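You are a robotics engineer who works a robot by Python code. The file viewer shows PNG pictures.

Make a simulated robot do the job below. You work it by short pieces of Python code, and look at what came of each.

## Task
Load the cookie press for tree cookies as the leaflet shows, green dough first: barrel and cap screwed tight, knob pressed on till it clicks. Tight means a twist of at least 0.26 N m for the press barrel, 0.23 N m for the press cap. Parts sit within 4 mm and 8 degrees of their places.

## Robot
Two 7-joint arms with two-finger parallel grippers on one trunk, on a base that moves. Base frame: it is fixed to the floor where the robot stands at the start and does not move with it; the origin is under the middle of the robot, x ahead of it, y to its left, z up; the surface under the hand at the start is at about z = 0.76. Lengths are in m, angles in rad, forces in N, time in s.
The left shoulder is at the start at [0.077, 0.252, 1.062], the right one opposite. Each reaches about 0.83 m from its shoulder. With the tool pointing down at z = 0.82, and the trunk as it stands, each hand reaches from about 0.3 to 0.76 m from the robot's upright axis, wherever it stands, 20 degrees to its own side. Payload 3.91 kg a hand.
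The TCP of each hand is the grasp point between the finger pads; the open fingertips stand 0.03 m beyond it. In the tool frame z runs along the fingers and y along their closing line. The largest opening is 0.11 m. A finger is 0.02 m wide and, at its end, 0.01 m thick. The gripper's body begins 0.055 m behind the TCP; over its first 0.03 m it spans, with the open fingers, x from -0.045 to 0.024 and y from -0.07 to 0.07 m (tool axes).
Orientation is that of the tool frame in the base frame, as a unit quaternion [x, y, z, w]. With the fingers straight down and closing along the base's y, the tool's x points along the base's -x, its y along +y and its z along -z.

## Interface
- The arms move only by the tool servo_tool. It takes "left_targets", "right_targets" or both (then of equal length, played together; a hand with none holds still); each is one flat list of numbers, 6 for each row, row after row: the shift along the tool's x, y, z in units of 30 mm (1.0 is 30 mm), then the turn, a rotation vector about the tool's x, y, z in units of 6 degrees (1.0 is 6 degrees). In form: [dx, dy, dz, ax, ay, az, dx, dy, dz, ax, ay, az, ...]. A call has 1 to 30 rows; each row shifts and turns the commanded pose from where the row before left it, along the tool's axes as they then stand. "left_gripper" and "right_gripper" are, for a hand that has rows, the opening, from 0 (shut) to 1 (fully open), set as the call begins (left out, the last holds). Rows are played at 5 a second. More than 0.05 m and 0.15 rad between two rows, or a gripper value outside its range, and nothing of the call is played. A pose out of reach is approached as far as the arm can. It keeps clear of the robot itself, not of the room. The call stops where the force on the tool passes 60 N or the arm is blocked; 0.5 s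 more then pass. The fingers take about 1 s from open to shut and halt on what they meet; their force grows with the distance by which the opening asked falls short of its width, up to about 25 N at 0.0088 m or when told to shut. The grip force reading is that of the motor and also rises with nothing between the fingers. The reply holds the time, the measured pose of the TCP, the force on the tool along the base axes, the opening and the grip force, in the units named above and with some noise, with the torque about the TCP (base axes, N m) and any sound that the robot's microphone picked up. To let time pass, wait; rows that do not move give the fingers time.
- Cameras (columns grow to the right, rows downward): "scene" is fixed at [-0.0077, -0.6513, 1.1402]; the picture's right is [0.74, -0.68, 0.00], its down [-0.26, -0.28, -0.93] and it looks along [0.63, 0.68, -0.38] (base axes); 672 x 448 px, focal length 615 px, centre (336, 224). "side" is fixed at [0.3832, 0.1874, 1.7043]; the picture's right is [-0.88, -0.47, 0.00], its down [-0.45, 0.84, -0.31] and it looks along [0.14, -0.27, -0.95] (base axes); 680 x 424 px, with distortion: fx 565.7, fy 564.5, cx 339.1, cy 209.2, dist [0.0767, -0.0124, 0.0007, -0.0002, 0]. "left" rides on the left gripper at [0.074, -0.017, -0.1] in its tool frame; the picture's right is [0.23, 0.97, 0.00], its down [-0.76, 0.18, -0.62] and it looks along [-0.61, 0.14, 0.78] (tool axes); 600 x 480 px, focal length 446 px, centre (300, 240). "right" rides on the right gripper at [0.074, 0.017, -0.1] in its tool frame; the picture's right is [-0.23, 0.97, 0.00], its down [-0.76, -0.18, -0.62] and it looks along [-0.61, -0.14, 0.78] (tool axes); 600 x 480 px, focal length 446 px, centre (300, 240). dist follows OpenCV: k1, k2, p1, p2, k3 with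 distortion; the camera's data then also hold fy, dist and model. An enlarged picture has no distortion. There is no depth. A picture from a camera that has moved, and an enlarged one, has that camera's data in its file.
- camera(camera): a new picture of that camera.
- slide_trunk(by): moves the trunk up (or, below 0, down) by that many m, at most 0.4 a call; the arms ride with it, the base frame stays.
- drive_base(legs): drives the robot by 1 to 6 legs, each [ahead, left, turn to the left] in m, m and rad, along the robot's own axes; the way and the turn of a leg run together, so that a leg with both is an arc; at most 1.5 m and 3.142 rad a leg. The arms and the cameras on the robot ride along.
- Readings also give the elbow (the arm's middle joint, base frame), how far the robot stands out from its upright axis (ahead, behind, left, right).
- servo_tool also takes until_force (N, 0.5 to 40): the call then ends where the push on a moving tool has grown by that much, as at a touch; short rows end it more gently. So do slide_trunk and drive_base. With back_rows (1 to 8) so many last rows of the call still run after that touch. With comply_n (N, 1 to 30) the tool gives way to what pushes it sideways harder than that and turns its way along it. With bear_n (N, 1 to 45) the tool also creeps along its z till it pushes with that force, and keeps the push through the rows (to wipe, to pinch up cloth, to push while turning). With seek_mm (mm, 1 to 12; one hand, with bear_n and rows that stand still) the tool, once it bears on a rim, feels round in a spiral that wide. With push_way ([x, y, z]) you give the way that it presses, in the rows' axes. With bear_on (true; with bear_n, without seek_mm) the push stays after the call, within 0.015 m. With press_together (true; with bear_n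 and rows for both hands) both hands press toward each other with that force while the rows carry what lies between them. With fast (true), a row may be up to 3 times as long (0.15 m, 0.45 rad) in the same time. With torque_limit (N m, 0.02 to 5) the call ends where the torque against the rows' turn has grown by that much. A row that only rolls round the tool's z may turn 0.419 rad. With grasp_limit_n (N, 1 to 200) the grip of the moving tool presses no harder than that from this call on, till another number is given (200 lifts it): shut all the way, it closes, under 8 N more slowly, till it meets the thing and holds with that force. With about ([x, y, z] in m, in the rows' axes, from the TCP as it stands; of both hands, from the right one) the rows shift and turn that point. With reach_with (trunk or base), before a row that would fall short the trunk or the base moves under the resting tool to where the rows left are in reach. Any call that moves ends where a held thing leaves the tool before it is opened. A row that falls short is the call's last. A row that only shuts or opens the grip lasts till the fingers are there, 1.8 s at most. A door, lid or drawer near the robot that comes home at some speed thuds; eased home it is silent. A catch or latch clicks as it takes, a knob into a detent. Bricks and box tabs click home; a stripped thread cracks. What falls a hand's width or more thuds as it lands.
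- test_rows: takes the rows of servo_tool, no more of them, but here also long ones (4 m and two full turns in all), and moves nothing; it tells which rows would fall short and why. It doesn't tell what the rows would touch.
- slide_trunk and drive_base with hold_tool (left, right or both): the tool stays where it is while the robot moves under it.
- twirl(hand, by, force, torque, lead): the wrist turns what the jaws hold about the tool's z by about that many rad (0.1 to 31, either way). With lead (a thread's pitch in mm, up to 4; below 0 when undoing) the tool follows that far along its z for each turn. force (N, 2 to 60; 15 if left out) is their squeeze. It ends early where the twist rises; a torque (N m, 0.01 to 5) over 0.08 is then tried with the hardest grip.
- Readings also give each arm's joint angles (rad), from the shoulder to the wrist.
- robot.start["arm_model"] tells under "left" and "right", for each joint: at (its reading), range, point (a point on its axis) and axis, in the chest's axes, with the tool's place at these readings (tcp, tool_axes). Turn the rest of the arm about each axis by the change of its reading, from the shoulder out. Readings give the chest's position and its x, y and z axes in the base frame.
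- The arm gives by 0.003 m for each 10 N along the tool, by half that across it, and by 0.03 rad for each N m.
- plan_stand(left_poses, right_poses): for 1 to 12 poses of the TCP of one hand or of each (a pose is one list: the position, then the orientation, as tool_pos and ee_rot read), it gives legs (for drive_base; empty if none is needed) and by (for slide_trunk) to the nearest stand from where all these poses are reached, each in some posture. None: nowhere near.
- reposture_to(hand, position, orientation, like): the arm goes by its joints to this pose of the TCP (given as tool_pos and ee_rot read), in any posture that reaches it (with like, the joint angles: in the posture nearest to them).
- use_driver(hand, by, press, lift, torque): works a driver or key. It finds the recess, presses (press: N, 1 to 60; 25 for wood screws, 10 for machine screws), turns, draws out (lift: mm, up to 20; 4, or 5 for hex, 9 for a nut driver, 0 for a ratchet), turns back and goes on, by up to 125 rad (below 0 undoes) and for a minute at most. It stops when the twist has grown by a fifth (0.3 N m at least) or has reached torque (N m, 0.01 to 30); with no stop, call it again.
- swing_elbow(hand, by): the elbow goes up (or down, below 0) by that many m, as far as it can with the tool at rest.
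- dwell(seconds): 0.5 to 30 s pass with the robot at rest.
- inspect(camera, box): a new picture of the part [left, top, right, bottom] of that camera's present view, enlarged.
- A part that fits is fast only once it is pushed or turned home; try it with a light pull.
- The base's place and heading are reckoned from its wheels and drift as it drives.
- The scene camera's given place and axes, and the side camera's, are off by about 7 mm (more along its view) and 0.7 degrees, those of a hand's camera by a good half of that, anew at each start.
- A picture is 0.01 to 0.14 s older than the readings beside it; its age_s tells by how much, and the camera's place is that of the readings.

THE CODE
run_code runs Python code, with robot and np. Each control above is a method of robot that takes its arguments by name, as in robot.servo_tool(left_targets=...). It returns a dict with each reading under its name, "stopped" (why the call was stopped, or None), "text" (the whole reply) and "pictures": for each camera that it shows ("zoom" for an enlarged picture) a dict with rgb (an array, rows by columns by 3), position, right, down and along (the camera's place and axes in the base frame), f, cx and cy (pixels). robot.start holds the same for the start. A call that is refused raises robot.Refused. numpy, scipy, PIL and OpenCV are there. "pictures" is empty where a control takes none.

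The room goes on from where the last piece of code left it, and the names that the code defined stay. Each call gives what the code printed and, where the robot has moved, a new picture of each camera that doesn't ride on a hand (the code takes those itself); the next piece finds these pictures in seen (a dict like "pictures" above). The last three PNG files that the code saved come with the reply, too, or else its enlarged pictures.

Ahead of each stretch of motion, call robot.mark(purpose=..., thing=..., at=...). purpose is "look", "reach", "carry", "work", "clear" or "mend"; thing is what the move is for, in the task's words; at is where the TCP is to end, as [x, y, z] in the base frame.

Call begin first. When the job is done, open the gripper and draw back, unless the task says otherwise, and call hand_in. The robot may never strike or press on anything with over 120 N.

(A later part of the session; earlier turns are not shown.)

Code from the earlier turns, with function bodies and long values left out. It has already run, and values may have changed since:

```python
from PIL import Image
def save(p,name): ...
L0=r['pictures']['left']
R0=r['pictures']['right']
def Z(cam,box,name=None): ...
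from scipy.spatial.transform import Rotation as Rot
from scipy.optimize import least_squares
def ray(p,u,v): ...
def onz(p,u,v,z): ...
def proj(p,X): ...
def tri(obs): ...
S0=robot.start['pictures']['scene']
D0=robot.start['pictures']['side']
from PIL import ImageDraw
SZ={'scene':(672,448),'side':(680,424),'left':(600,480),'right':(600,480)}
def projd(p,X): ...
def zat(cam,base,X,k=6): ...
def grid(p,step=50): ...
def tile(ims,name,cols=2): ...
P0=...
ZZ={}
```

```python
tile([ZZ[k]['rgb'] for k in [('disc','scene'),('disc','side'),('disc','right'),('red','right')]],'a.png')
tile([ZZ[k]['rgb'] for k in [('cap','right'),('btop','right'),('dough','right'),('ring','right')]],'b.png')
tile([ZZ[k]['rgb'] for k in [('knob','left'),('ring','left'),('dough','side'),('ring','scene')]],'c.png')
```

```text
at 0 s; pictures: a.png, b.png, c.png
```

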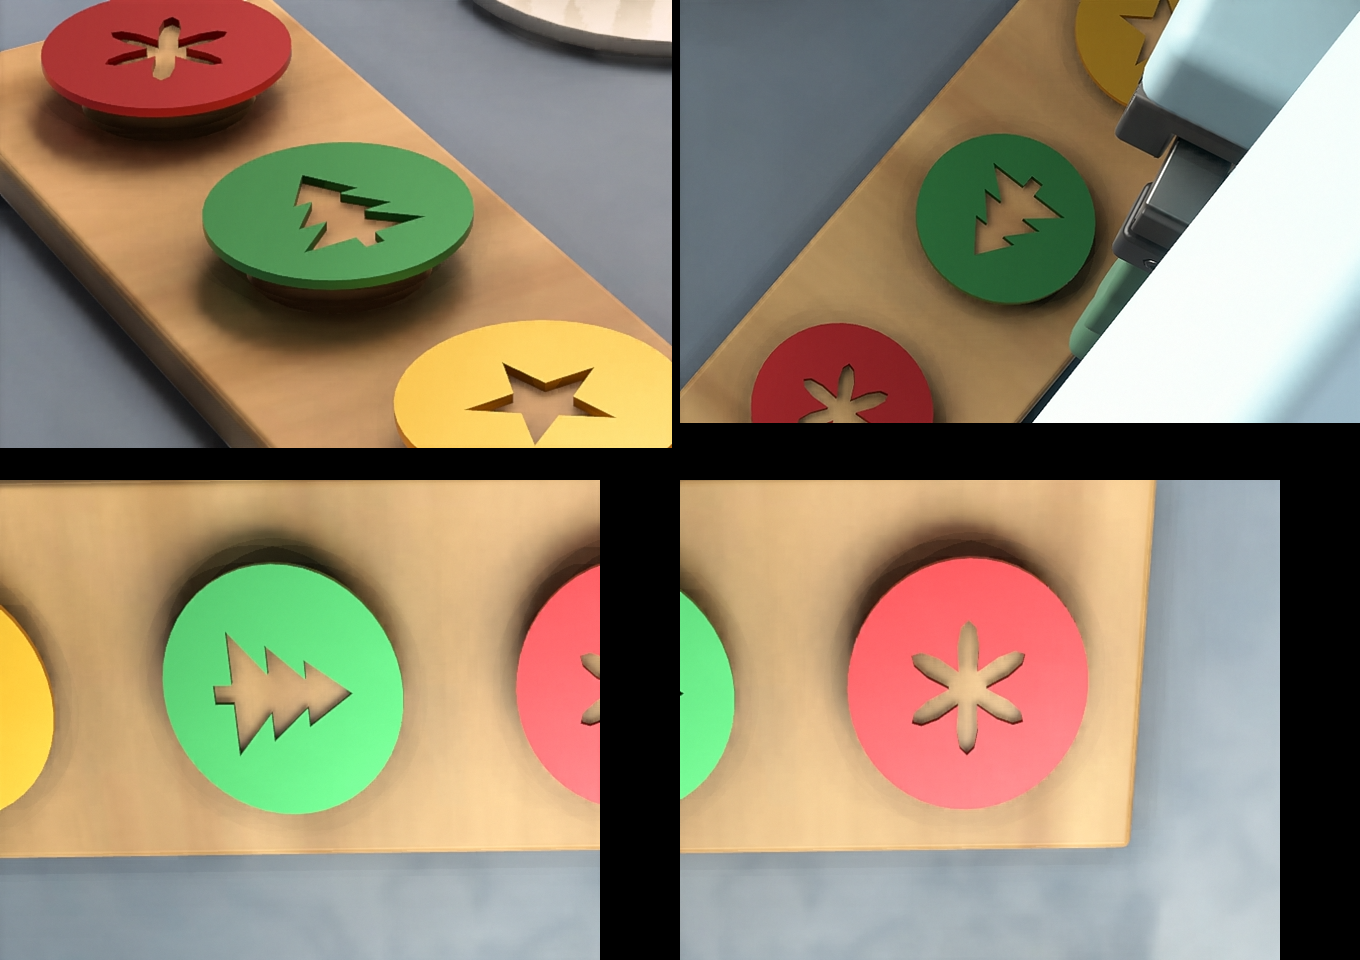

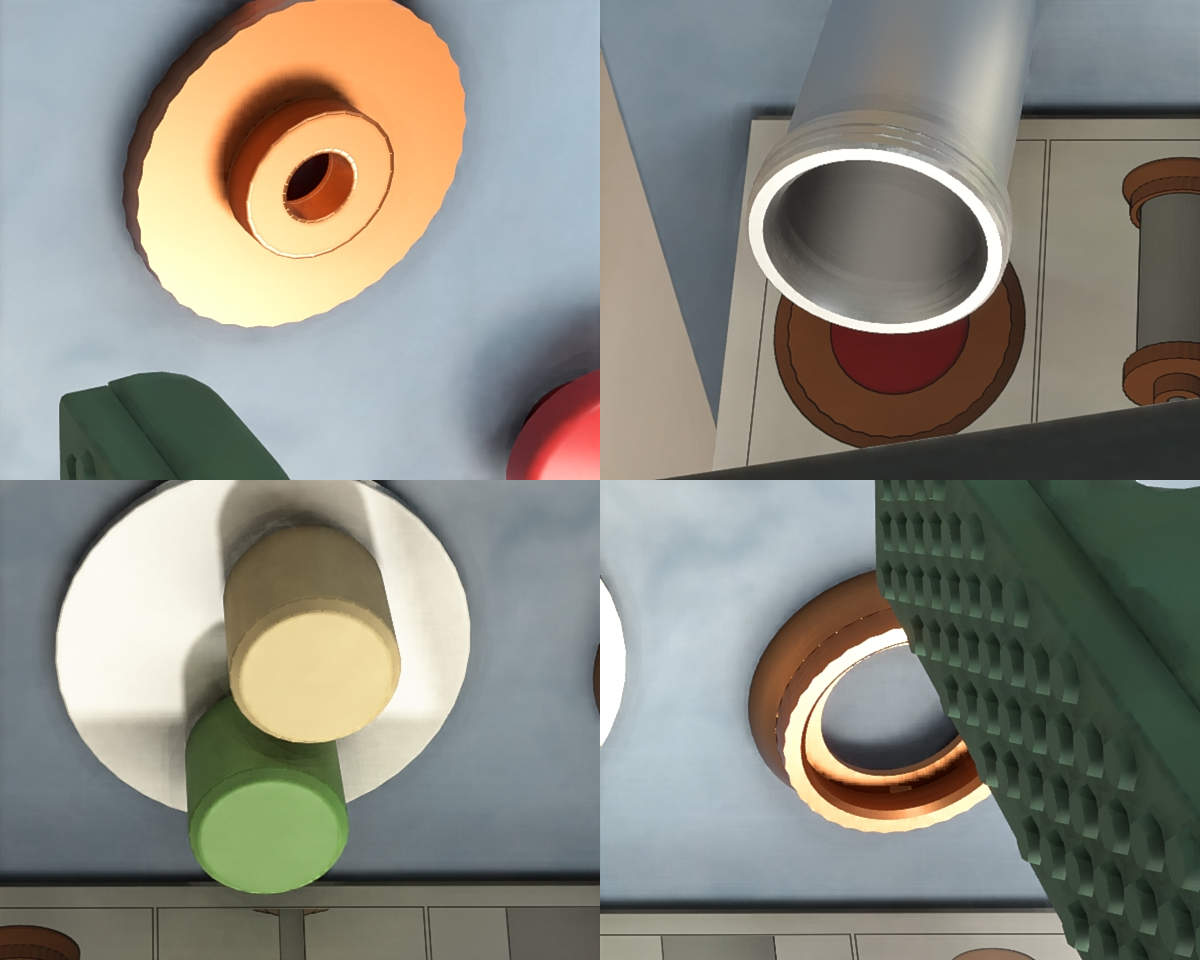

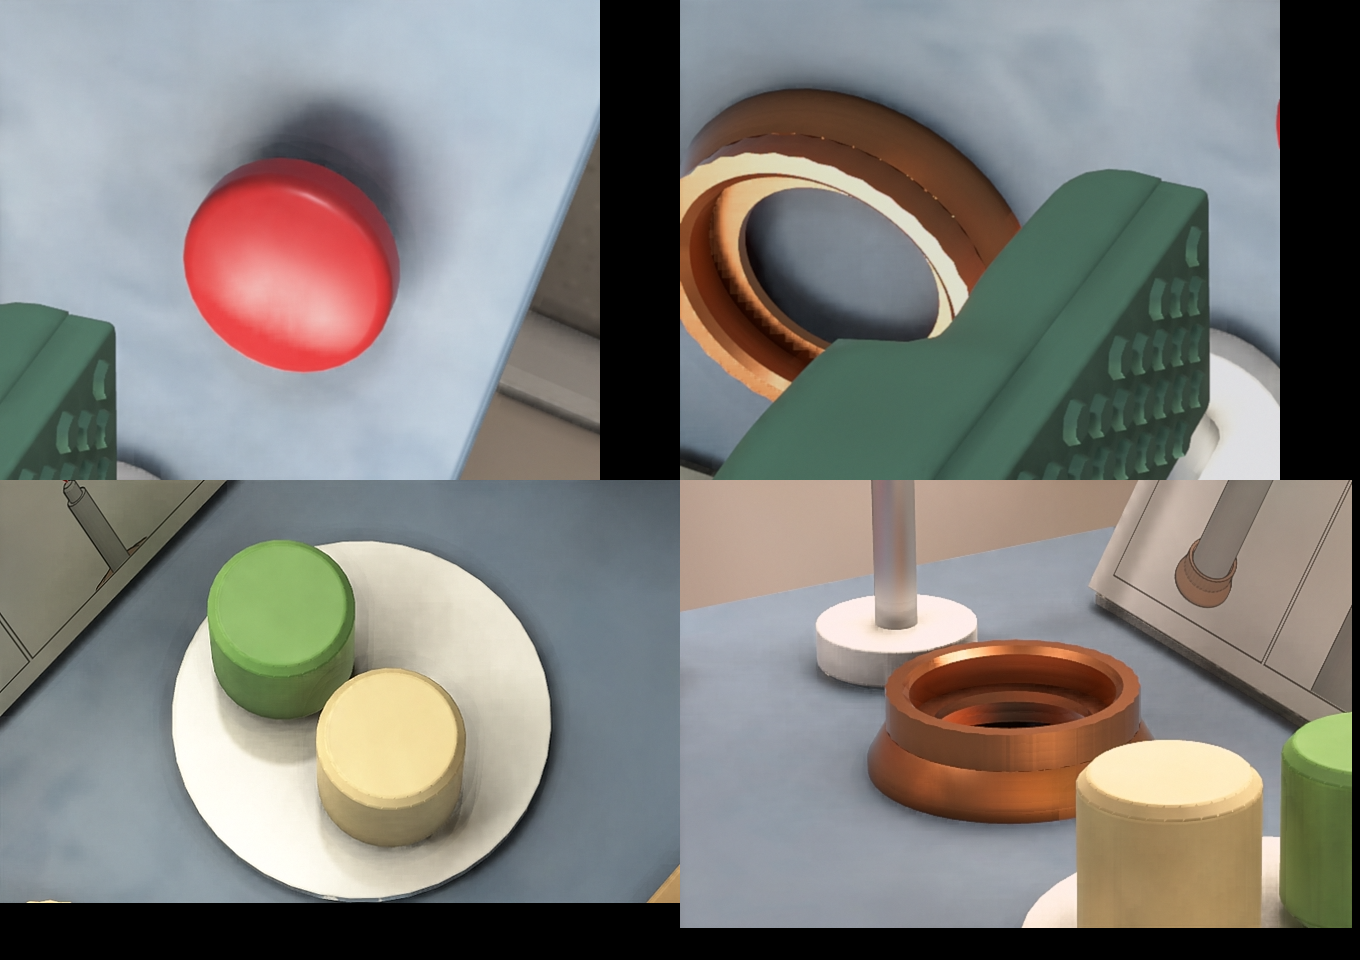

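```python
import copy
# observations: circles (name,cam,picture,pts), points
CO=[];PO=[]
def C(n,key,pts,off=(0,0)): CO.append((n,key[1],ZZ[key],np.array(pts,float)-off))
def Pt(n,key,pt,off=(0,0)): PO.append((n,key[1],ZZ[key],np.array(pt,float)-off))
C('disc',('disc','scene'),[(203,214),(474,207),(338,142),(340,280)])
C('disc',('disc','side'),[(917,216),(1095,221),(1002,134),(1008,302)],(680,0))
C('disc',('disc','right'),[(272,563),(296,814),(163,675),(403,703)],(0,480))
Pt('apex',('disc','scene'),(302,176));Pt('apex',('disc','side'),(296,254));Pt('apex',('disc','right'),(352,213))
Pt('t1',('disc','scene'),(424,216));Pt('t1',('disc','side'),(315,164));Pt('t1',('disc','right'),(241,274))
Pt('t2',('disc','scene'),(306,251));Pt('t2',('disc','side'),(384,217));Pt('t2',('disc','right'),(227,152))
C('boss',('cap','scene'),[(267,187),(392,183),(329,162),(330,208)])
C('boss',('cap','side'),[(960,207),(1068,207),(1014,152),(1014,261)],(680,0))
C('boss',('cap','right'),[(342,111),(298,258),(247,207),(393,160)])
C('hole',('cap','scene'),[(301,186),(358,183),(329,173),(330,196)])
C('hole',('cap','side'),[(988,207),(1041,207),(1014,181),(1014,233)],(680,0))
C('hole',('cap','right'),[(331,150),(310,222),(285,196),(356,174)])
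C('btin',('btop','scene'),[(205,214),(469,221),(335,172),(338,262)])
C('btin',('btop','side'),[(917,214),(1103,218),(1008,134),(1010,309)],(680,0))
C('btin',('btop','right'),[(762,227),(988,254),(862,160),(890,324)],(600,0))
C('plate',('dough','scene'),[(763,765),(1248,772),(1005,883)],(680,448))
C('plate',('dough','side'),[(173,716),(551,718),(366,541),(362,898)],(0,480))
C('plate',('dough','right'),[(56,650),(470,625),(100,757),(420,747)],(0,480))
C('rin',('ring','side'),[(930,668),(1078,670),(1004,598),(1004,740)],(680,448))
C('rin',('ring','left'),[(795,188),(745,238),(939,303),(800,328)],(680,0))
C('rin',('ring','right'),[(821,725),(880,770)],(600,480))
C('rin',('ring','scene'),[(1015,701)],(680,480))
C('rtin',('ring','side'),[(900,664),(1104,665),(1003,562),(1003,759)],(680,448))
C('rtin',('ring','scene'),[(908,687),(1123,685),(1014,644),(1015,728)],(680,480))
C('rtin',('ring','left'),[(765,166),(700,347),(950,296)],(680,0))
C('rbot',('ring','scene'),[(868,768),(1000,822),(920,810)],(680,480))
C('rbot',('ring','side'),[(874,682),(1139,678),(1006,808)],(680,448))
C('rbot',('ring','left'),[(805,89),(960,156)],(680,0))
C('rbot',('ring','right'),[(748,706),(800,608)],(600,480))
C('pltop',('pl','scene'),[(254,705),(415,701),(300,675),(300,736)],(0,448))
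C('pltop',('pl','side'),[(941,212),(1102,212),(1022,134),(1021,291)],(680,0))
Pt('rodtop',('rodtop','scene'),(330,160));Pt('rodtop',('pl','side'),(272,118))
C('ydt',('dough','scene'),[(829,604),(993,606),(910,573),(910,638)],(680,448))
C('ydt',('dough','side'),[(325,733),(456,733),(390,670),(390,797)],(0,480))
C('ydt',('dough','right'),[(238,680),(390,668),(318,609),(310,741)],(0,480))
C('gdt',('dough','scene'),[(1034,573),(1195,575),(1114,544),(1114,604)],(680,448))
C('gdt',('dough','side'),[(216,603),(346,603),(282,542),(282,665)],(0,480))
C('gdt',('dough','right'),[(197,840),(340,830),(270,779),(266,891)],(0,480))
circ=dict(disc=[.378,-.1755,.774,.026],boss=[.4286,.064,.774,.015],hole=[.4286,.064,.774,.007],btin=[.524,-.24,.884,.025],plate=[.545,-.105,.757,.055],rin=[.57,.0146,.762,.02],rtin=[.57,.0146,.775,.028],rbot=[.57,.0146,.753,.037],pltop=[.597,.095,.765,.022],ydt=[.521,-.095,.8,.018],gdt=[.568,-.115,.8,.018])
pts=dict(apex=[.378,-.16,.774],t1=[.39,-.185,.774],t2=[.365,-.185,.774],rodtop=[.597,.095,.886])
CAMS=['scene','side','left','right']
cerr={c:np.zeros(6) for c in CAMS}
def corr(p,cam,e=None):
    e=cerr[cam] if e is None else e
    A=np.stack([p['right'],p['down'],p['along']],1); U,_,Vt=np.linalg.svd(A); A=U@Vt
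    q=dict(p); q['position']=p['position']+A@e[:3]; B=A@Rot.from_rotvec(e[3:]).as_matrix()
    q['right'],q['down'],q['along']=B.T; return q
def cres(p,c,uv):
    def f(uv):
        d=p['along']+np.outer((uv[:,0]-p['cx'])/p['f'],p['right'])+np.outer((uv[:,1]-p['cy'])/p['f'],p['down'])
        X=p['position']+d*((c[2]-p['position'][2])/d[:,2])[:,None]
        return np.hypot(X[:,0]-c[0],X[:,1]-c[1])-c[3]
    a=f(uv); g=np.hypot(f(uv+[.5,0])-f(uv-[.5,0]),f(uv+[0,.5])-f(uv-[0,.5])); return a/g
COAX=[('boss','hole'),('rin','rtin'),('rin','rbot')]
SAMEZ=[('boss','hole'),('ydt','gdt')]
def BA(verbose=True,extra=None):
    cn=list(circ);pn=list(pts)
    x0=np.concatenate([cerr[c] for c in CAMS]+[circ[n] for n in cn]+[pts[n] for n in pn])
    def un(x):
        e={c:x[6*i:6*i+6] for i,c in enumerate(CAMS)};k=24
        cc={n:x[k+4*i:k+4*i+4] for i,n in enumerate(cn)};k+=4*len(cn)
        pp={n:x[k+3*i:k+3*i+3] for i,n in enumerate(pn)};return e,cc,pp
    def F(x,parts=False):
        e,cc,pp=un(x);R=[]
        for n,cam,p,uv in CO: R.append(cres(corr(p,cam,e[cam]),cc[n],uv)*np.sqrt(4/max(4,len(uv))))
        for n,cam,p,uv in PO: R.append(proj(corr(p,cam,e[cam]),pp[n])-uv)
        if parts: return R
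        for c in CAMS:
            s=1 if c in('scene','side') else .55
            R.append(e[c]/(s*np.array([.004,.004,.007,.007,.007,.007])))
        for a,b in COAX: R.append((cc[a][:2]-cc[b][:2])/1e-4)
        for a,b in SAMEZ: R.append([(cc[a][2]-cc[b][2])/1e-4])
        R.append((pp['rodtop'][:2]-cc['pltop'][:2])/2e-4)
        R.append([(pp[k][2]-cc['disc'][2])/1e-4 for k in('apex','t1','t2')])
        if extra: R.append(extra(e,cc,pp))
        return np.concatenate(R)
    s=least_squares(F,x0,x_scale=1e-3,loss='soft_l1',f_scale=1.5)
    e,cc,pp=un(s.x); cerr.update(e);circ.update(cc);pts.update(pp)
    sd=np.sqrt(np.diag(np.linalg.inv(s.jac.T@s.jac))); se,sc,sp=un(sd)
    if verbose:
        for c in CAMS: print(c,np.round(e[c][:3]*1e3,1),np.round(np.degrees(e[c][3:]),2))
        for n in cn: print(n,np.round(cc[n],4),np.round(sc[n]*1e3,1))
        for n in pn: print(n,np.round(pp[n],4))
        for o,r in zip(CO+PO,F(s.x,True)):
            if np.abs(r).max()>1.8: print('  res',o[0],o[1],np.round(r,1)[:8])
np.set_printoptions(suppress=True,precision=4,linewidth=150)
BA()
```

```text
scene [-0.8  0.3 -3. ] [ 0.45 -0.05  0.38]
side [ -0.4 -10.3  -8.2] [-0.54  0.22 -0.39]
left [-1.2 -3.  -1.5] [ 0.4  -0.05  0.11]
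right [6.2 0.5 1.7] [-0.32 -0.13 -0.25]
disc [ 0.3781 -0.1731  0.7823  0.0259] [2.3 2.8 3.3 0.2]
boss [0.4259 0.0639 0.7849 0.0148] [2.5 2.4 3.4 0.1]
hole [0.4258 0.064  0.7849 0.0071] [2.5 2.4 3.4 0.1]
btin [ 0.5241 -0.2385  0.8903  0.0251] [2.5 3.1 2.8 0.2]
plate [ 0.5358 -0.1082  0.7657  0.056 ] [2.7 2.7 3.4 0.4]
rin [0.5698 0.0178 0.7697 0.0205] [2.9 2.5 3.5 0.2]
rtin [0.5697 0.0178 0.7824 0.029 ] [2.9 2.5 3.4 0.2]
rbot [0.5698 0.0178 0.7607 0.0382] [2.9 2.5 3.5 0.3]
pltop [0.5934 0.0941 0.7703 0.0225] [3.1 2.5 3.6 0.2]
ydt [ 0.5192 -0.0947  0.8082  0.0188] [2.6 2.6 3.2 0.2]
gdt [ 0.5655 -0.1141  0.8082  0.0187] [2.8 2.7 3.2 0.2]
apex [ 0.381  -0.1587  0.7823]
t1 [ 0.3881 -0.1863  0.7823]
t2 [ 0.3635 -0.181   0.7824]
rodtop [0.5934 0.094  0.8969]
  res btin side [ 0.1 -0.5 -0.6  7.8]
  res rin side [3.1 2.2 2.9 0.2]
  res rtin scene [-7.2 -1.6  0.3 -0.3]
  res rtin left [ 5.4 11.8  1.3]
  res pltop scene [-0.4 -0.2  4.6  3.4]
  res ydt side [ 0.6 -2.2  1.5 -0.2]
  res ydt right [ 0.3 -0.8  2.   0.4]
  res gdt scene [ 0.2 -0.8 -0.8 -2. ]
at 0 s; pictures: none, as the robot has not moved
```

```python
from scipy.ndimage import map_coordinates, gaussian_filter
CO[:]=[o for o in CO if not (o[0],o[1]) in [('rtin','left'),('rtin','scene'),('pltop','scene'),('btin','side'),('rin','side')]]
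C('btin',('btop','side'),[(917,214),(1103,218),(1008,134)],(680,0))
C('pltop',('pl','scene'),[(254,705),(415,701)],(0,448))
C('rtin',('ring','scene'),[(1014,644),(1015,728)],(680,480))
BA(False)
def cpts(c,n=72,a0=0,a1=2*np.pi):
    a=np.linspace(a0,a1,n); return np.stack([c[0]+c[3]*np.cos(a),c[1]+c[3]*np.sin(a),np.full(n,c[2])],1)
def over(p,cam,cs,s=1,col=(0,255,255),dots=True):
    q=corr(p,cam); im=Image.fromarray(p['rgb']).resize((p['rgb'].shape[1]*s,p['rgb'].shape[0]*s),Image.BICUBIC); d=ImageDraw.Draw(im)
    for c in cs:
        P=cpts(c,61) if len(c)==4 and np.ndim(c)==1 else np.atleast_2d(c)
        for u,v in proj(q,P)*s: d.ellipse([u-.8,v-.8,u+.8,v+.8],fill=col)
    return im
def hz(p,cam,xy,r,uv):
    # height at which a circle of radius r about xy passes through pixel uv
    q=corr(p,cam); s=least_squares(lambda z:cres(q,[xy[0],xy[1],z[0],r],np.array([uv],float)),[hz.z0],x_scale=1e-3); return s.x[0]
def fitc(p,cam,uv,c0,free=(2,3)):
    q=corr(p,cam); c=np.array(c0,float); free=list(free)
    def f(x):
        c[free]=x; return cres(q,c,np.array(uv,float))
    s=least_squares(f,c[free],x_scale=1e-3); r=f(s.x); return c.copy(),np.round(r,1)
T=circ['rbot'][2]; print('T',T)
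cx=circ['boss']
print('cap rim top',fitc(ZZ['cap','scene'],'scene',[(192,243),(474,221),(335,289),(420,182)],[*cx[:2],.772,.034]))
print('cap rim bottom',fitc(ZZ['cap','scene'],'scene',[(194,285),(476,263),(335,331)],[*cx[:2],.76,.034]))
print('boss bottom',fitc(ZZ['cap','scene'],'scene',[(270,228),(394,222),(332,250)],[*cx[:2],.772,.015]))
b=circ['btin']
print('barrel collar top',fitc(ZZ['btop','scene'],'scene',[(184,222),(490,231),(337,279)],[*b[:2],.888,.029]))
print('barrel collar bot',fitc(ZZ['btop','scene'],'scene',[(182,268),(486,280),(333,330)],[*b[:2],.878,.029]))
print('barrel bottom',fitc(ZZ['bbot','scene'],'scene',[(208,240),(468,252),(350,309)],[*b[:2],.76,.026],(0,1,2,3)[2:]))
r=circ['rtin']
print('ring top outer',fitc(ZZ['ring','scene'],'scene',[(206,210),(460,207),(335,255),(333,160)],[*r[:2],.782,.034]))
print('ring collar bot',fitc(ZZ['ring','scene'],'scene',[(206,245),(460,243),(340,291)],[*r[:2],.772,.034]))
pl=circ['pltop']
print('pl bottom',fitc(ZZ['pl','scene'],'scene',[(255,284),(300,307)],[*pl[:2],.76,.0225],(2,)))
print('rod shoulder',fitc(ZZ['rodtop','scene'],'scene',[(310,202),(354,201),(332,207)],[*pl[:2],.885,.006]))
y=circ['ydt']
print('yd side top',fitc(ZZ['dough','scene'],'scene',[(138,168),(325,170),(230,205)],[*y[:2],.805,.021]))
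print('yd side bot',fitc(ZZ['dough','scene'],'scene',[(139,309),(323,311),(230,353)],[*y[:2],.768,.021]))
for n in circ: print(n,circ[n])
print(pts)
```

```text
T 0.7609778382726429
cap rim top (array([0.4267, 0.0633, 0.7728, 0.0339]), array([-0.1, -0.1,  0.2,  0.3]))
cap rim bottom (array([0.4267, 0.0633, 0.762 , 0.0341]), array([ 1.2, -1.3,  0.1]))
boss bottom (array([0.4267, 0.0633, 0.7745, 0.015 ]), array([ 1. , -1.2,  0.5]))
barrel collar top (array([ 0.5244, -0.239 ,  0.8886,  0.0292]), array([-0.1,  0.1,  0. ]))
barrel collar bot (array([ 0.5244, -0.239 ,  0.8784,  0.0291]), array([-0.1,  0.1,  0. ]))
barrel bottom (array([ 0.5244, -0.239 ,  0.7604,  0.0264]), array([ 2.7, -2.3, -0.6]))
ring top outer (array([0.5702, 0.0172, 0.7824, 0.0328]), array([-0.2,  0.2, -0.1, -0.1]))
ring collar bot (array([0.5702, 0.0172, 0.7727, 0.033 ]), array([ 0.4, -0.4,  0.1]))
pl bottom (array([0.5939, 0.0933, 0.7641, 0.0225]), array([-0.5,  0.1]))
rod shoulder (array([0.5939, 0.0933, 0.8856, 0.0059]), array([-1.4,  1.7, -1.3]))
yd side top (array([ 0.5197, -0.0953,  0.8059,  0.0212]), array([ 0.3, -0.3,  0. ]))
yd side bot (array([ 0.5197, -0.0953,  0.7694,  0.0213]), array([ 1.2, -1.2,  0.1]))
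disc [ 0.3787 -0.1735  0.7824  0.0258]
boss [0.4267 0.0633 0.7851 0.0148]
hole [0.4267 0.0634 0.7851 0.0071]
btin [ 0.5244 -0.239   0.8904  0.0251]
plate [ 0.5363 -0.1087  0.7659  0.056 ]
rin [0.5703 0.0172 0.7701 0.0204]
rtin [0.5702 0.0172 0.7827 0.0288]
rbot [0.5703 0.0172 0.761  0.0382]
pltop [0.5939 0.0933 0.7721 0.0224]
ydt [ 0.5197 -0.0953  0.8084  0.0187]
gdt [ 0.566  -0.1146  0.8084  0.0186]
{'apex': array([ 0.3817, -0.159 ,  0.7824]), 't1': array([ 0.3888, -0.1867,  0.7824]), 't2': array([ 0.3641, -0.1813,  0.7824]), 'rodtop': array([0.5938, 0.0932, 0.8971])}
at 0 s; pictures: none, as the robot has not moved
```

```python
FT={}
FT['r1']=Z('right',[40,155,160,251]); FT['r2']=Z('right',[420,75,540,171])
FT['l1']=Z('left',[50,105,170,201]); FT['l2']=Z('left',[420,180,540,276])
tile([FT[k]['rgb'] for k in FT],'a.png')
# leaflet
for n,o in dict(bl=[(S0,332,212),(D0,219,253)],tr=[(S0,627,86),(D0,339,0)]).items(): print(n,tri([(corr(p,c),u,v) for (p,u,v),c in zip(o,('scene','side'))]))
print(onz(corr(S0,'scene'),506,315,T+.004),onz(corr(S0,'scene'),332,212,T+.004))
```

```text
bl (array([0.6648, 0.0882, 0.7657]), [np.float64(0.0022), np.float64(0.0022)])
tr (array([ 0.6672, -0.3421,  1.0068]), [np.float64(0.0391), np.float64(0.0391)])
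[ 0.5769 -0.3149  0.765 ] [0.6632 0.0896 0.765 ]
at 0 s; pictures: a.png
```

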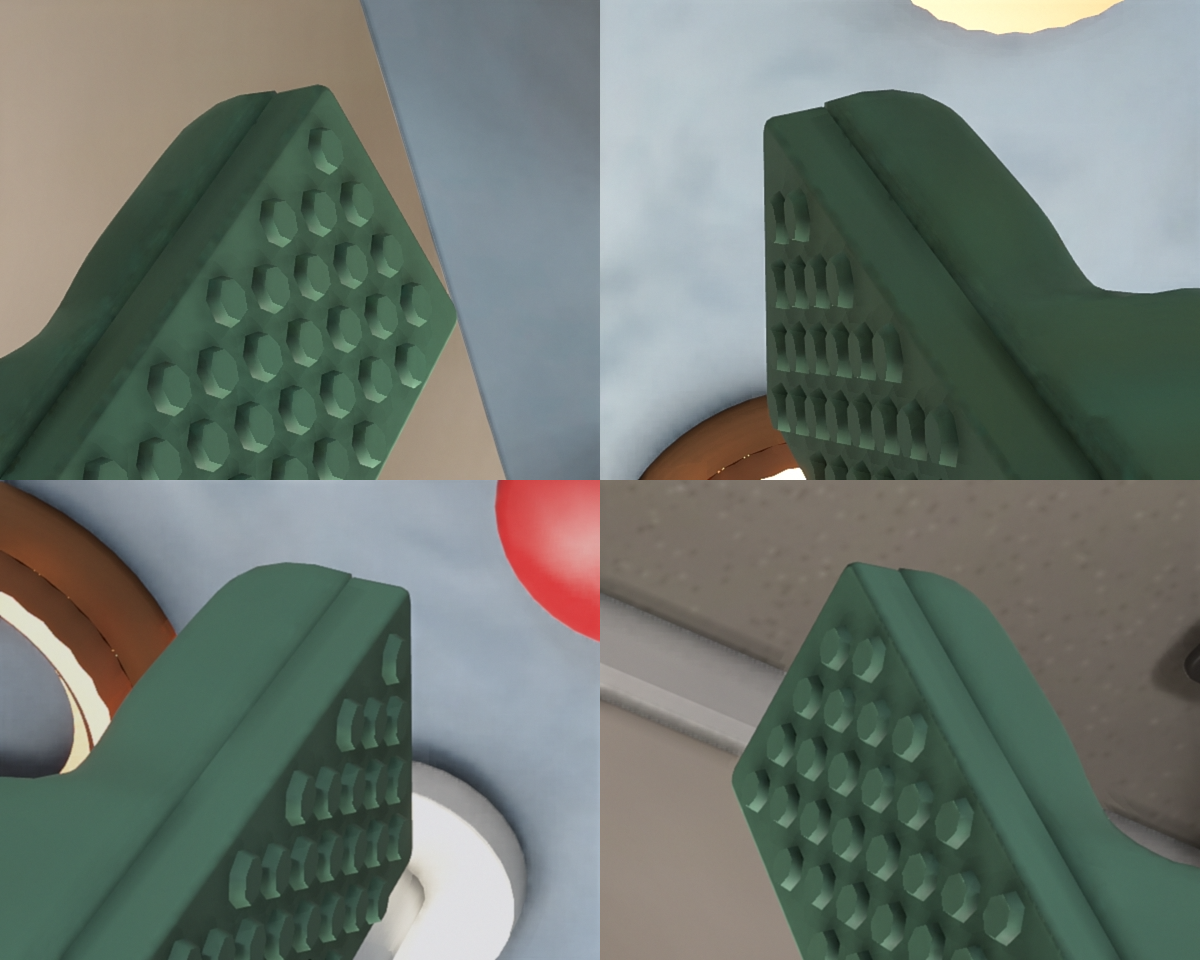

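```python
st=robot.start
def pose(r,h): return np.array(r[h+'_tool_pos'],float),Rot.from_quat(r[h+'_ee_rot']).as_matrix()
print(st['right_tool_pos'],st['right_ee_rot'], FT['r1']['position'],R0['position'])
NOM={'left':dict(position=np.array([.074,-.017,-.1])),'right':dict(position=np.array([.074,.017,-.1]))}
for h,p in (('left',L0),('right',R0),('left',FT['l1']),('right',FT['r1'])):
    t,Rm=pose(st,h); print(h,Rm.T@(p['position']-t),Rm.T@p['right'],Rm.T@p['down'],Rm.T@p['along'])
def totool(p,h,r):
    t,Rm=pose(r,h); q=dict(p); q['position']=Rm.T@(p['position']-t)
    for k in('right','down','along'): q[k]=Rm.T@p[k]
    return q
FO=[('right',totool(FT['r1'],'right',st),[(1,-.055,327,85),(-1,-.055,459,318)]),('right',totool(FT['r2'],'right',st),[(1,.055,164,119),(-1,.055,168,428)]),
    ('left',totool(FT['l1'],'left',st),[(1,-.055,410,109),(-1,-.055,412,382)]),('left',totool(FT['l2'],'left',st),[(1,.055,252,81),(-1,.055,131,300)])]
pts['fing']=np.array([.01,.03,0.])
def fres(e,cc,pp):
    a,z,dw=pp['fing'];R=[]
    for h,q,L in FO:
        for sx,y,u,v in L: R+=list((proj(corr(q,h,e[h]),[sx*a,y+np.sign(y)*dw,z])-[u,v])/3)
    fres.last=np.array(R)*3
    return np.array(R+[(a-.01)/.002,(z-.03)/.0007,dw/.0005])
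BA(extra=fres); print(fres.last)
Sc=corr(S0,'scene'); T=circ['rbot'][2]
A=onz(Sc,506,315,T+.004);B=onz(Sc,332,212,T+.004); e1=(B-A)/np.linalg.norm(B-A)
d=ray(Sc,627,86); X=Sc['position']+d*((A-Sc['position'])@e1)/(d@e1); print(A,B,X,'lean',np.degrees(np.arctan2(np.linalg.norm((X-A)[:2]),(X-A)[2])))
```

```text
[0.3476, -0.111, 1.0833] [0.0, 1.0, -0.001, -0.001] [ 0.2752 -0.0952  1.1848] [ 0.2752 -0.0952  1.1848]
left [ 0.0739 -0.0187 -0.1014] [0.2267 0.9741 0.0012] [-0.7619  0.1781 -0.6228] [-0.6068  0.1403  0.7824]
right [ 0.0726  0.0156 -0.1014] [-0.2265  0.974  -0.0012] [-0.761  -0.1777 -0.6241] [-0.6081 -0.1404  0.7814]
left [ 0.0739 -0.0187 -0.1014] [0.2267 0.9741 0.0012] [-0.7619  0.1781 -0.6228] [-0.6068  0.1403  0.7824]
right [ 0.0726  0.0156 -0.1014] [-0.2265  0.974  -0.0012] [-0.761  -0.1777 -0.6241] [-0.6081 -0.1404  0.7814]
scene [0.9 0.9 2.2] [ 0.42 -0.21  0.24]
side [-1.4 -5.7 -4.1] [-0.4   0.13 -0.54]
left [ 0.6 -4.4  1.8] [ 0.22 -0.08  0.22]
right [ 8.8 -0.6  4.9] [-0.37 -0.06 -0.44]
disc [ 0.3801 -0.1709  0.7801  0.0258] [1.  0.9 2.3 0.1]
boss [0.427  0.0658 0.7824 0.0148] [1.3 0.7 2.4 0.1]
hole [0.427  0.0659 0.7824 0.0071] [1.3 0.7 2.4 0.1]
btin [ 0.5259 -0.2356  0.8881  0.025 ] [1.4 1.1 1.9 0.1]
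plate [ 0.5373 -0.1056  0.7635  0.0559] [1.5 0.9 2.4 0.3]
rin [0.5707 0.0203 0.7674 0.0203] [1.7 0.8 2.5 0.1]
rtin [0.5707 0.0203 0.7801 0.0287] [1.7 0.8 2.4 0.2]
rbot [0.5707 0.0203 0.7584 0.0381] [1.7 0.8 2.5 0.2]
pltop [0.594  0.0964 0.7693 0.0224] [1.9 0.8 2.7 0.2]
ydt [ 0.5206 -0.0922  0.8059  0.0187] [1.5 0.8 2.2 0.1]
gdt [ 0.5669 -0.1113  0.8059  0.0186] [1.6 0.9 2.2 0.1]
apex [ 0.383  -0.1564  0.7801]
t1 [ 0.3902 -0.184   0.7801]
t2 [ 0.3656 -0.1788  0.7801]
rodtop [0.5939 0.0964 0.8943]
fing [0.0098 0.0297 0.0004]
  res rin right [0.  1.9]
  res ydt side [ 0.6 -2.2  1.5 -0.2]
  res ydt right [ 0.3 -0.7  2.   0.5]
  res gdt scene [ 0.2 -0.8 -0.8 -2.1]
[ -1.3565  -0.1165   1.9109   2.5829   0.1574   2.0438  -0.3331 -14.2377   0.6021  -0.1263  -0.0515   0.0477   0.2448  -1.3328  -0.9502   1.7558]
[ 0.5795 -0.311   0.7624] [0.663  0.0926 0.7624] [ 0.736  -0.3434  1.0203] lean 31.78689979051106
at 0 s; pictures: none, as the robot has not moved
```

```python
from scipy.spatial.transform import Slerp
RD=np.array([[-1,0,0],[0,1,0],[0,0,-1.]])
def Rz(d): return Rot.from_euler('z',d,degrees=True).as_matrix()
def Ry(d): return Rot.from_euler('y',d,degrees=True).as_matrix()
def ori(yaw,tilt=0):  # tilt>0: fingers point forward (camera on top)
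    return Rz(yaw)@Ry(-tilt)@RD
def quat(Rm): return Rot.from_matrix(Rm).as_quat()
last=dict(robot.start)
CMD={h:pose(last,h) for h in('left','right')}
def rows_of(p0,R0_,poses):
    out=[];p,Rm=np.array(p0,float),R0_
    for q,Q in poses:
        out+=list(Rm.T@(np.array(q)-p)/.03)+list(Rot.from_matrix(Rm.T@Q).as_rotvec()/np.radians(6)); p,Rm=np.array(q,float),Q
    return [float(x) for x in out]
def curve(P,rad=.04):
    P=[np.array(p,float) for p in P]; out=[P[0]]
    for i in range(1,len(P)-1):
        a,b=P[i-1]-P[i],P[i+1]-P[i]; la,lb=np.linalg.norm(a),np.linalg.norm(b)
        ra=min(rad,la*(.5 if i>1 else .7)); rb=min(rad,lb*(.5 if i<len(P)-2 else .7))
        A,B=P[i]+a/la*ra,P[i]+b/lb*rb
        for t in np.linspace(0,1,15): out.append((1-t)**2*A+2*t*(1-t)*P[i]+t*t*B)
    out.append(P[-1]); out=np.array(out); s=np.r_[0,np.cumsum(np.linalg.norm(np.diff(out,axis=0),axis=1))]
    return out,s
def ease(n,a=.3):
    t=(np.arange(n)+.5)/n; v=np.minimum(1,np.minimum(t/a,(1-t)/a)); v=np.sin(v*np.pi/2); return np.cumsum(v)/v.sum()
def path(start,way,Rf=None,n=None,v=.04,w=.13,rad=.04,rspan=(0,1),rv=None):
    p0,R0_=start; Rf=R0_ if Rf is None else Rf
    c,s=curve([p0]+list(way),rad); L=s[-1]
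    if rv is None: rv=Rot.from_matrix(Rf@R0_.T).as_rotvec()
    for m in ([n] if n else range(2,200)):
        u=ease(m); k=np.clip((u-rspan[0])/(rspan[1]-rspan[0]),0,1)
        if n or (np.diff(np.r_[0,u]).max()*L<=v and np.diff(np.r_[0,k]).max()*np.linalg.norm(rv)<=w): break
    return [(np.array([np.interp(x*L,s,c[:,j]) for j in range(3)]),Rot.from_rotvec(rv*y).as_matrix()@R0_) for x,y in zip(u,k)]
def show(r,hs=('left','right')):
    print('t',r.get('clock'),'stopped',r['stopped'])
    for h in hs:
        p,Rm=pose(r,h); e=Rot.from_matrix(Rm@CMD[h][1].T).as_rotvec()
        print(h,p,'err mm',np.round((p-CMD[h][0])*1e3,1),'deg',np.round(np.degrees(e),2),'F',r[h+'_wrist_force'],'M',r[h+'_torque'],'w',r[h+'_grip_width'],'gf',r[h+'_finger_force'],'q',r[h+'_joint angles'])
def go(left=None,right=None,lg=None,rg=None,quiet=False,**kw):
    global last
    P={h:list(x) for h,x in(('left',left),('right',right)) if x is not None}
    n=max(len(x) for x in P.values()); assert n<=30,n
    for h in P: P[h]+= [P[h][-1]]*(n-len(P[h]))
    a={h+'_targets':rows_of(*CMD[h],P[h]) for h in P}
    if lg is not None: a['left_gripper']=float(lg/.11)
    if rg is not None: a['right_gripper']=float(rg/.11)
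    r=robot.servo_tool(**a,**kw); last=r
    for h in P: CMD[h]=P[h][-1]
    if not quiet: show(r,list(P))
    return r
def test(h,poses,start=None):
    r=robot.test_rows(**{h+'_targets':rows_of(*(start or CMD[h]),poses)}); print(r['text'])
test('right',[([.38,-.171,.86],ori(65)),([.38,-.171,.80],ori(65)),([.57,.02,.85],ori(65)),([.57,.02,.81],ori(65)),([.526,-.236,.95],ori(65)),([.526,-.236,.89],ori(65)),([.57,.02,.96],ori(65)),([.57,.02,.90],ori(0)),([.57,.02,.90],ori(-90)),([.57,.02,.90],ori(-180)),([.57,.02,.90],ori(-230))])
test('left',[([.594,.096,.95],ori(0)),([.594,.096,.88],ori(0)),([.594,.096,1.05],ori(0)),([.57,.02,1.055],ori(0)),([.427,.066,.81],ori(0)),([.57,.02,1.055],ori(0))])
test('left',[([.50,.04,.85],ori(-15,62)),([.545,.027,.79],ori(-15,62))])
```

```text
right hand would fall short: row 3, 4, 5, 6, 7, 8 (row 3: joint 7 at its end (1 is at the shoulder); short by 0.059 m and 0.017 rad; another posture of the arm reaches the last pose; with reach_with the robot looks for a place from which the rows are in reach)
every row is in reach
every row is in reach
at 0 s; pictures: scene, side
```

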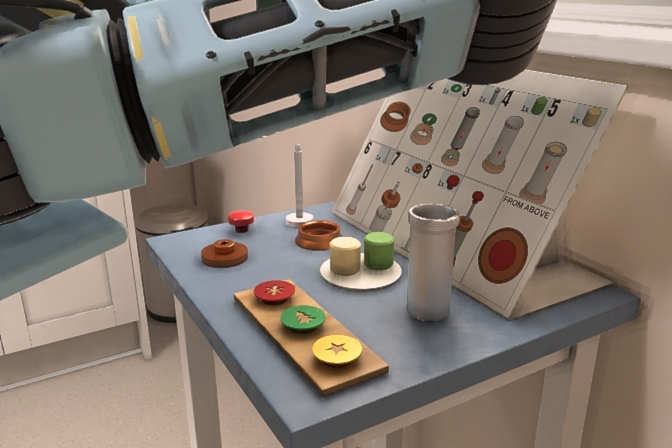

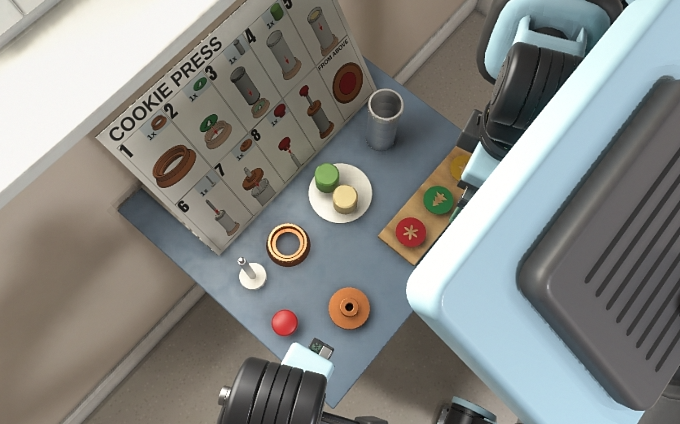

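```python
for y in (50,45,40,35,30):
    print(y,end=' ');test('right',[([.38,-.171,.86],ori(y)),([.38,-.171,.80],ori(y)),([.42,-.1,.87],ori(y)),([.57,.02,.85],ori(y)),([.57,.02,.81],ori(y)),([.57,.02,.97],ori(y)),([.526,-.236,.95],ori(y)),([.526,-.236,.89],ori(y)),([.57,.02,.96],ori(y)),([.57,.02,.90],ori(y))])
```

```text
50 right hand would fall short: row 7, 8 (row 7: joint 7 at its end (1 is at the shoulder); short by 0.017 m and 0.0 rad; another posture of the arm reaches the last pose; with reach_with the robot looks for a place from which the rows are in reach)
45 every row is in reach
40 every row is in reach
35 every row is in reach
30 every row is in reach
at 0 s; pictures: scene, side
```

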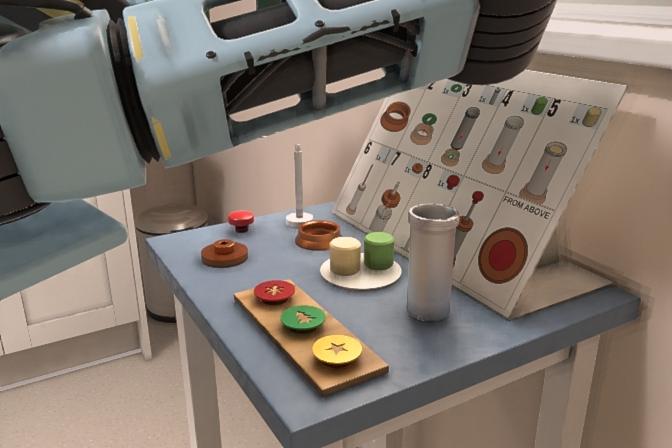

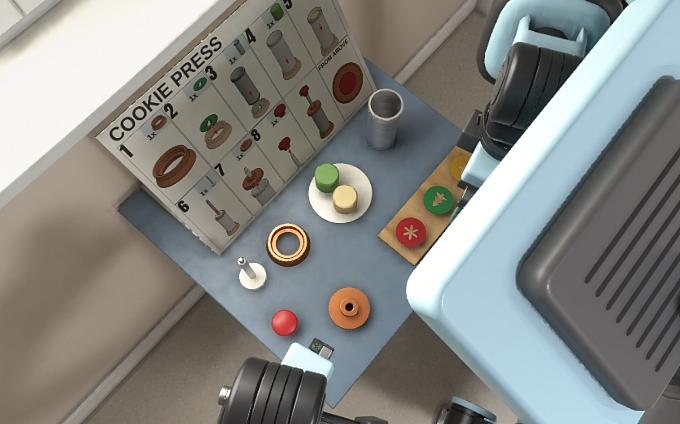

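```python
dx,dy=circ['disc'][:2]
robot.mark(purpose='reach',thing='tree disc',at=[float(dx),float(dy),0.806])
P=path(CMD['right'],[[dx,dy,.92],[dx,dy,.835]],ori(42),rad=.08,rspan=(0,.85))
print(len(P))
r=go(right=P,rg=.068)
R1=robot.camera(camera='right')['pictures']['right']; r1=r
save(R1,'a.png')
```

```text
9
t 2.2 stopped None
right [ 0.3801 -0.1719  0.8355] err mm [-0.  -1.   0.5] deg [-0.    0.    0.09] F [-0.2, -0.3, 0.8] M [-0.01, -0.02, 0.0] w 0.068 gf 0.0 q [1.95, 0.819, -1.499, 2.304, -1.707, 1.609, -2.396]
at 2 s; pictures: scene, side, a.png
```

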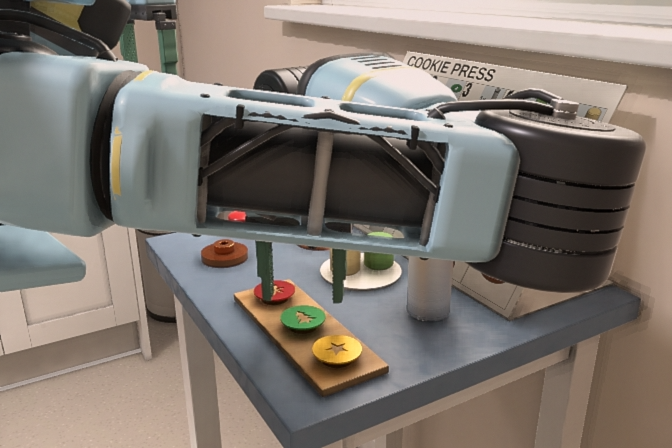

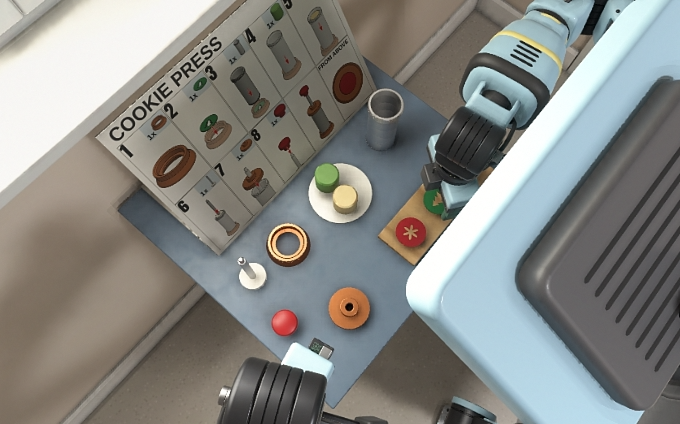

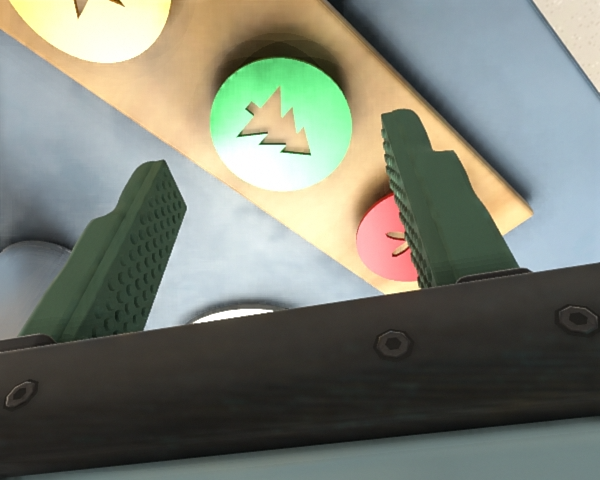

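```python
print(r1['text'])
print(R1['position'], totool(R1,'right',r1)['position'])
ZZ['disc1','right']=Z('right',[190,45,370,200])
FT['r3']=Z('right',[100,140,220,236]); FT['r4']=Z('right',[340,95,460,191])
ZZ['f1','scene']=Z('scene',[245,262,357,337])
tile([ZZ['disc1','right']['rgb'],ZZ['f1','scene']['rgb'],FT['r3']['rgb'],FT['r4']['rgb']],'a.png')
print(ZZ['disc1','right']['position'],FT['r3']['position'])
rr=robot.camera(camera='right'); print(rr.keys())
```

```text
clock: 2.2
left_tool_pos: [0.4191, 0.2226, 1.032]
left_ee_rot: [-0.001, 1.0, 0.0, 0.0]
left_wrist_force: [-0.2, -0.8, -0.8]
left_torque: [0.01, -0.01, 0.0]
left_grip_width: 0.1102
left_finger_force: 0.0
left_joint angles: [2.166, 0.829, -1.073, 2.07, 1.859, -2.011, 1.312]
left_elbow: [0.3202, 0.4798, 1.0852]
right_tool_pos: [0.3801, -0.1719, 0.8355]
right_ee_rot: [-0.359, 0.933, 0.0, 0.0]
right_wrist_force: [-0.2, -0.3, 0.8]
right_torque: [-0.01, -0.02, 0.0]
right_grip_width: 0.068
right_finger_force: 0.0
right_joint angles: [1.95, 0.819, -1.499, 2.304, -1.707, 1.609, -2.396]
right_elbow: [0.3221, -0.4736, 1.0176]
right joints allow a turn about the tool's z of: [5.411, -0.524]
trunk travel left (down, up): [-0.325, 0.189]
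robot x, y, heading: [0.0006, -0.0025, 0.001]
stands out: [0.464, 0.312, 0.554, 0.54]
chest position: [0.0598, -0.0008, 1.0726]
chest axes: [[0.8454, 0.0, -0.5341], [0.0, 1.0, 0.0], [0.5341, 0.0, 0.8454]]
[ 0.3151 -0.2086  0.9353] [ 0.0728  0.0163 -0.0998]
[ 0.3151 -0.2086  0.9353] [ 0.3151 -0.2086  0.9353]
dict_keys(['stopped', 'text', 'taken', 'pictures'])
at 2 s; pictures: a.png
```

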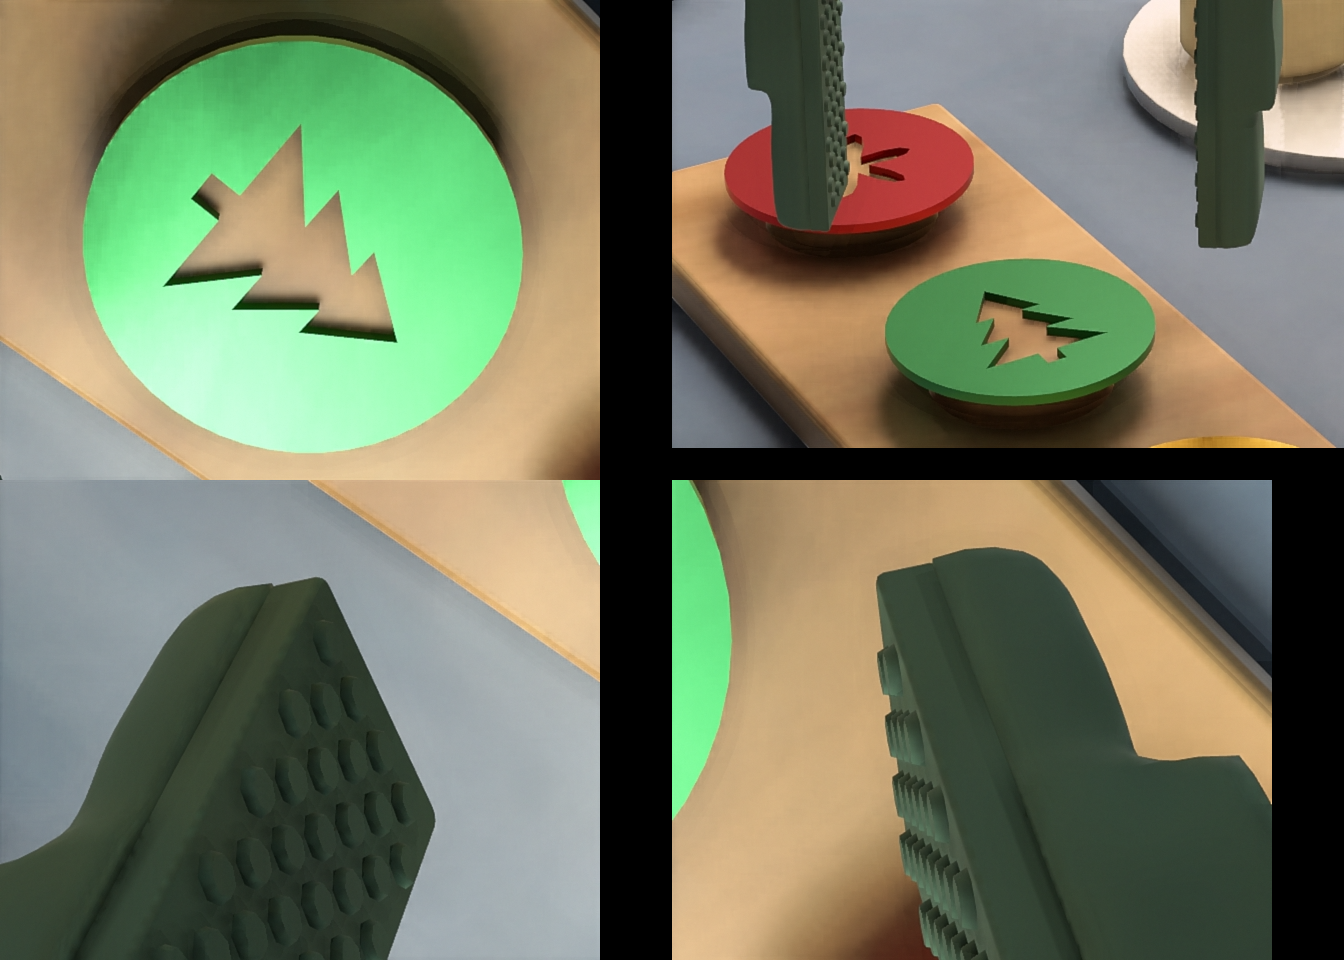

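```python
L1=robot.camera(camera='left')['pictures']['left']; print(L0['position'],L1['position'],L0['along'],L1['along'], totool(L1,'left',r1)['position'])
print([totool(R1,'right',r1)[k] for k in('right','down','along')])
C('disc',('disc1','right'),[(83,240),(523,256),(300,41),(310,453)])
Pt('apex',('disc1','right'),(397,342));Pt('t1',('disc1','right'),(164,286));Pt('t2',('disc1','right'),(301,124))
FO[1]=('right',FO[1][1],FO[1][2][:1])
FO.append(('right',totool(FT['r3'],'right',r1),[(1,-.034,324,96),(-1,-.034,437,338)]))
FO.append(('right',totool(FT['r4'],'right',r1),[(1,.034,204,95)]))
# scene sees the pads' corners
FS=[('scene',totool(ZZ['f1','scene'],'right',r1),[(1,.034,158,231),(-1,.034,176,199),(1,-.034,526,248)])]
def fres(e,cc,pp):
    a,z,dw=pp['fing'];R=[];R2=[]
    for h,q,L in FO+FS:
        for sx,y,u,v in L: R+=list((proj(corr(q,h,e[h]),[sx*a,y+np.sign(y)*dw,z])-[u,v])/3)
    fres.last=np.array(R)*3
    return np.array(R+[(a-.01)/.002,(z-.03)/.0007,dw/.001])
BA(extra=fres); print(fres.last)
```

```text
[0.3451 0.2038 1.1333] [0.3451 0.2038 1.1333] [ 0.6065  0.1415 -0.7824] [ 0.6067  0.1415 -0.7823] [ 0.074  -0.0187 -0.1013]
[array([-0.2294,  0.9734,  0.0012]), array([-0.7615, -0.1786, -0.623 ]), array([-0.6061, -0.1438,  0.7822])]
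scene [-0.3 -1.3  1.1] [ 0.31 -0.09  0.33]
side [-2.7 -7.  -4.2] [-0.41  0.28 -0.44]
left [ 1.3 -4.3  1. ] [ 0.23 -0.33  0.17]
right [9.5 1.  4.1] [-0.22 -0.33 -0.41]
disc [ 0.3794 -0.1718  0.7815  0.0257] [0.3 0.2 0.8 0.1]
boss [0.4269 0.0646 0.7836 0.0147] [0.7 0.5 0.9 0.1]
hole [0.4269 0.0647 0.7836 0.0071] [0.7 0.5 0.9 0.1]
btin [ 0.5253 -0.2367  0.8893  0.025 ] [0.5 0.5 0.9 0.1]
plate [ 0.5366 -0.107   0.7648  0.0558] [0.5 0.5 0.9 0.1]
rin [0.5703 0.0187 0.7683 0.0203] [0.8 0.6 1.  0.1]
rtin [0.5703 0.0187 0.7811 0.0287] [0.8 0.6 1.  0.2]
rbot [0.5704 0.0187 0.7594 0.0382] [0.8 0.6 1.  0.2]
pltop [0.5938 0.0948 0.77   0.0224] [0.9 0.8 1.5 0.1]
ydt [ 0.5201 -0.0934  0.807   0.0187] [0.5 0.5 0.9 0.1]
gdt [ 0.5663 -0.1127  0.807   0.0186] [0.5 0.5 0.9 0.1]
apex [ 0.3825 -0.1573  0.7815]
t1 [ 0.3895 -0.185   0.7815]
t2 [ 0.3647 -0.1797  0.7815]
rodtop [0.5938 0.0948 0.8951]
fing [0.0097 0.0299 0.0008]
  res plate right [-0.1  0.8 -0.7 -2.2]
  res ydt side [ 0.5 -2.1  1.7 -0.2]
  res ydt right [ 0.3 -0.7  1.9  0.4]
  res gdt scene [ 0.1 -0.7 -0.9 -2.2]
[  3.0521 -14.9187   4.3373 -14.6137  -0.5502 -17.4188   0.2695   1.612    0.2798  -2.5418  -0.3867   0.2032   0.4304   0.4051  -3.848    7.4208
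  -1.6683   7.9299   0.5013   2.206   -0.6766  -0.7508   0.4132 -17.7466   0.5917  -2.9157]
at 2 s; pictures: none, as the robot has not moved
```

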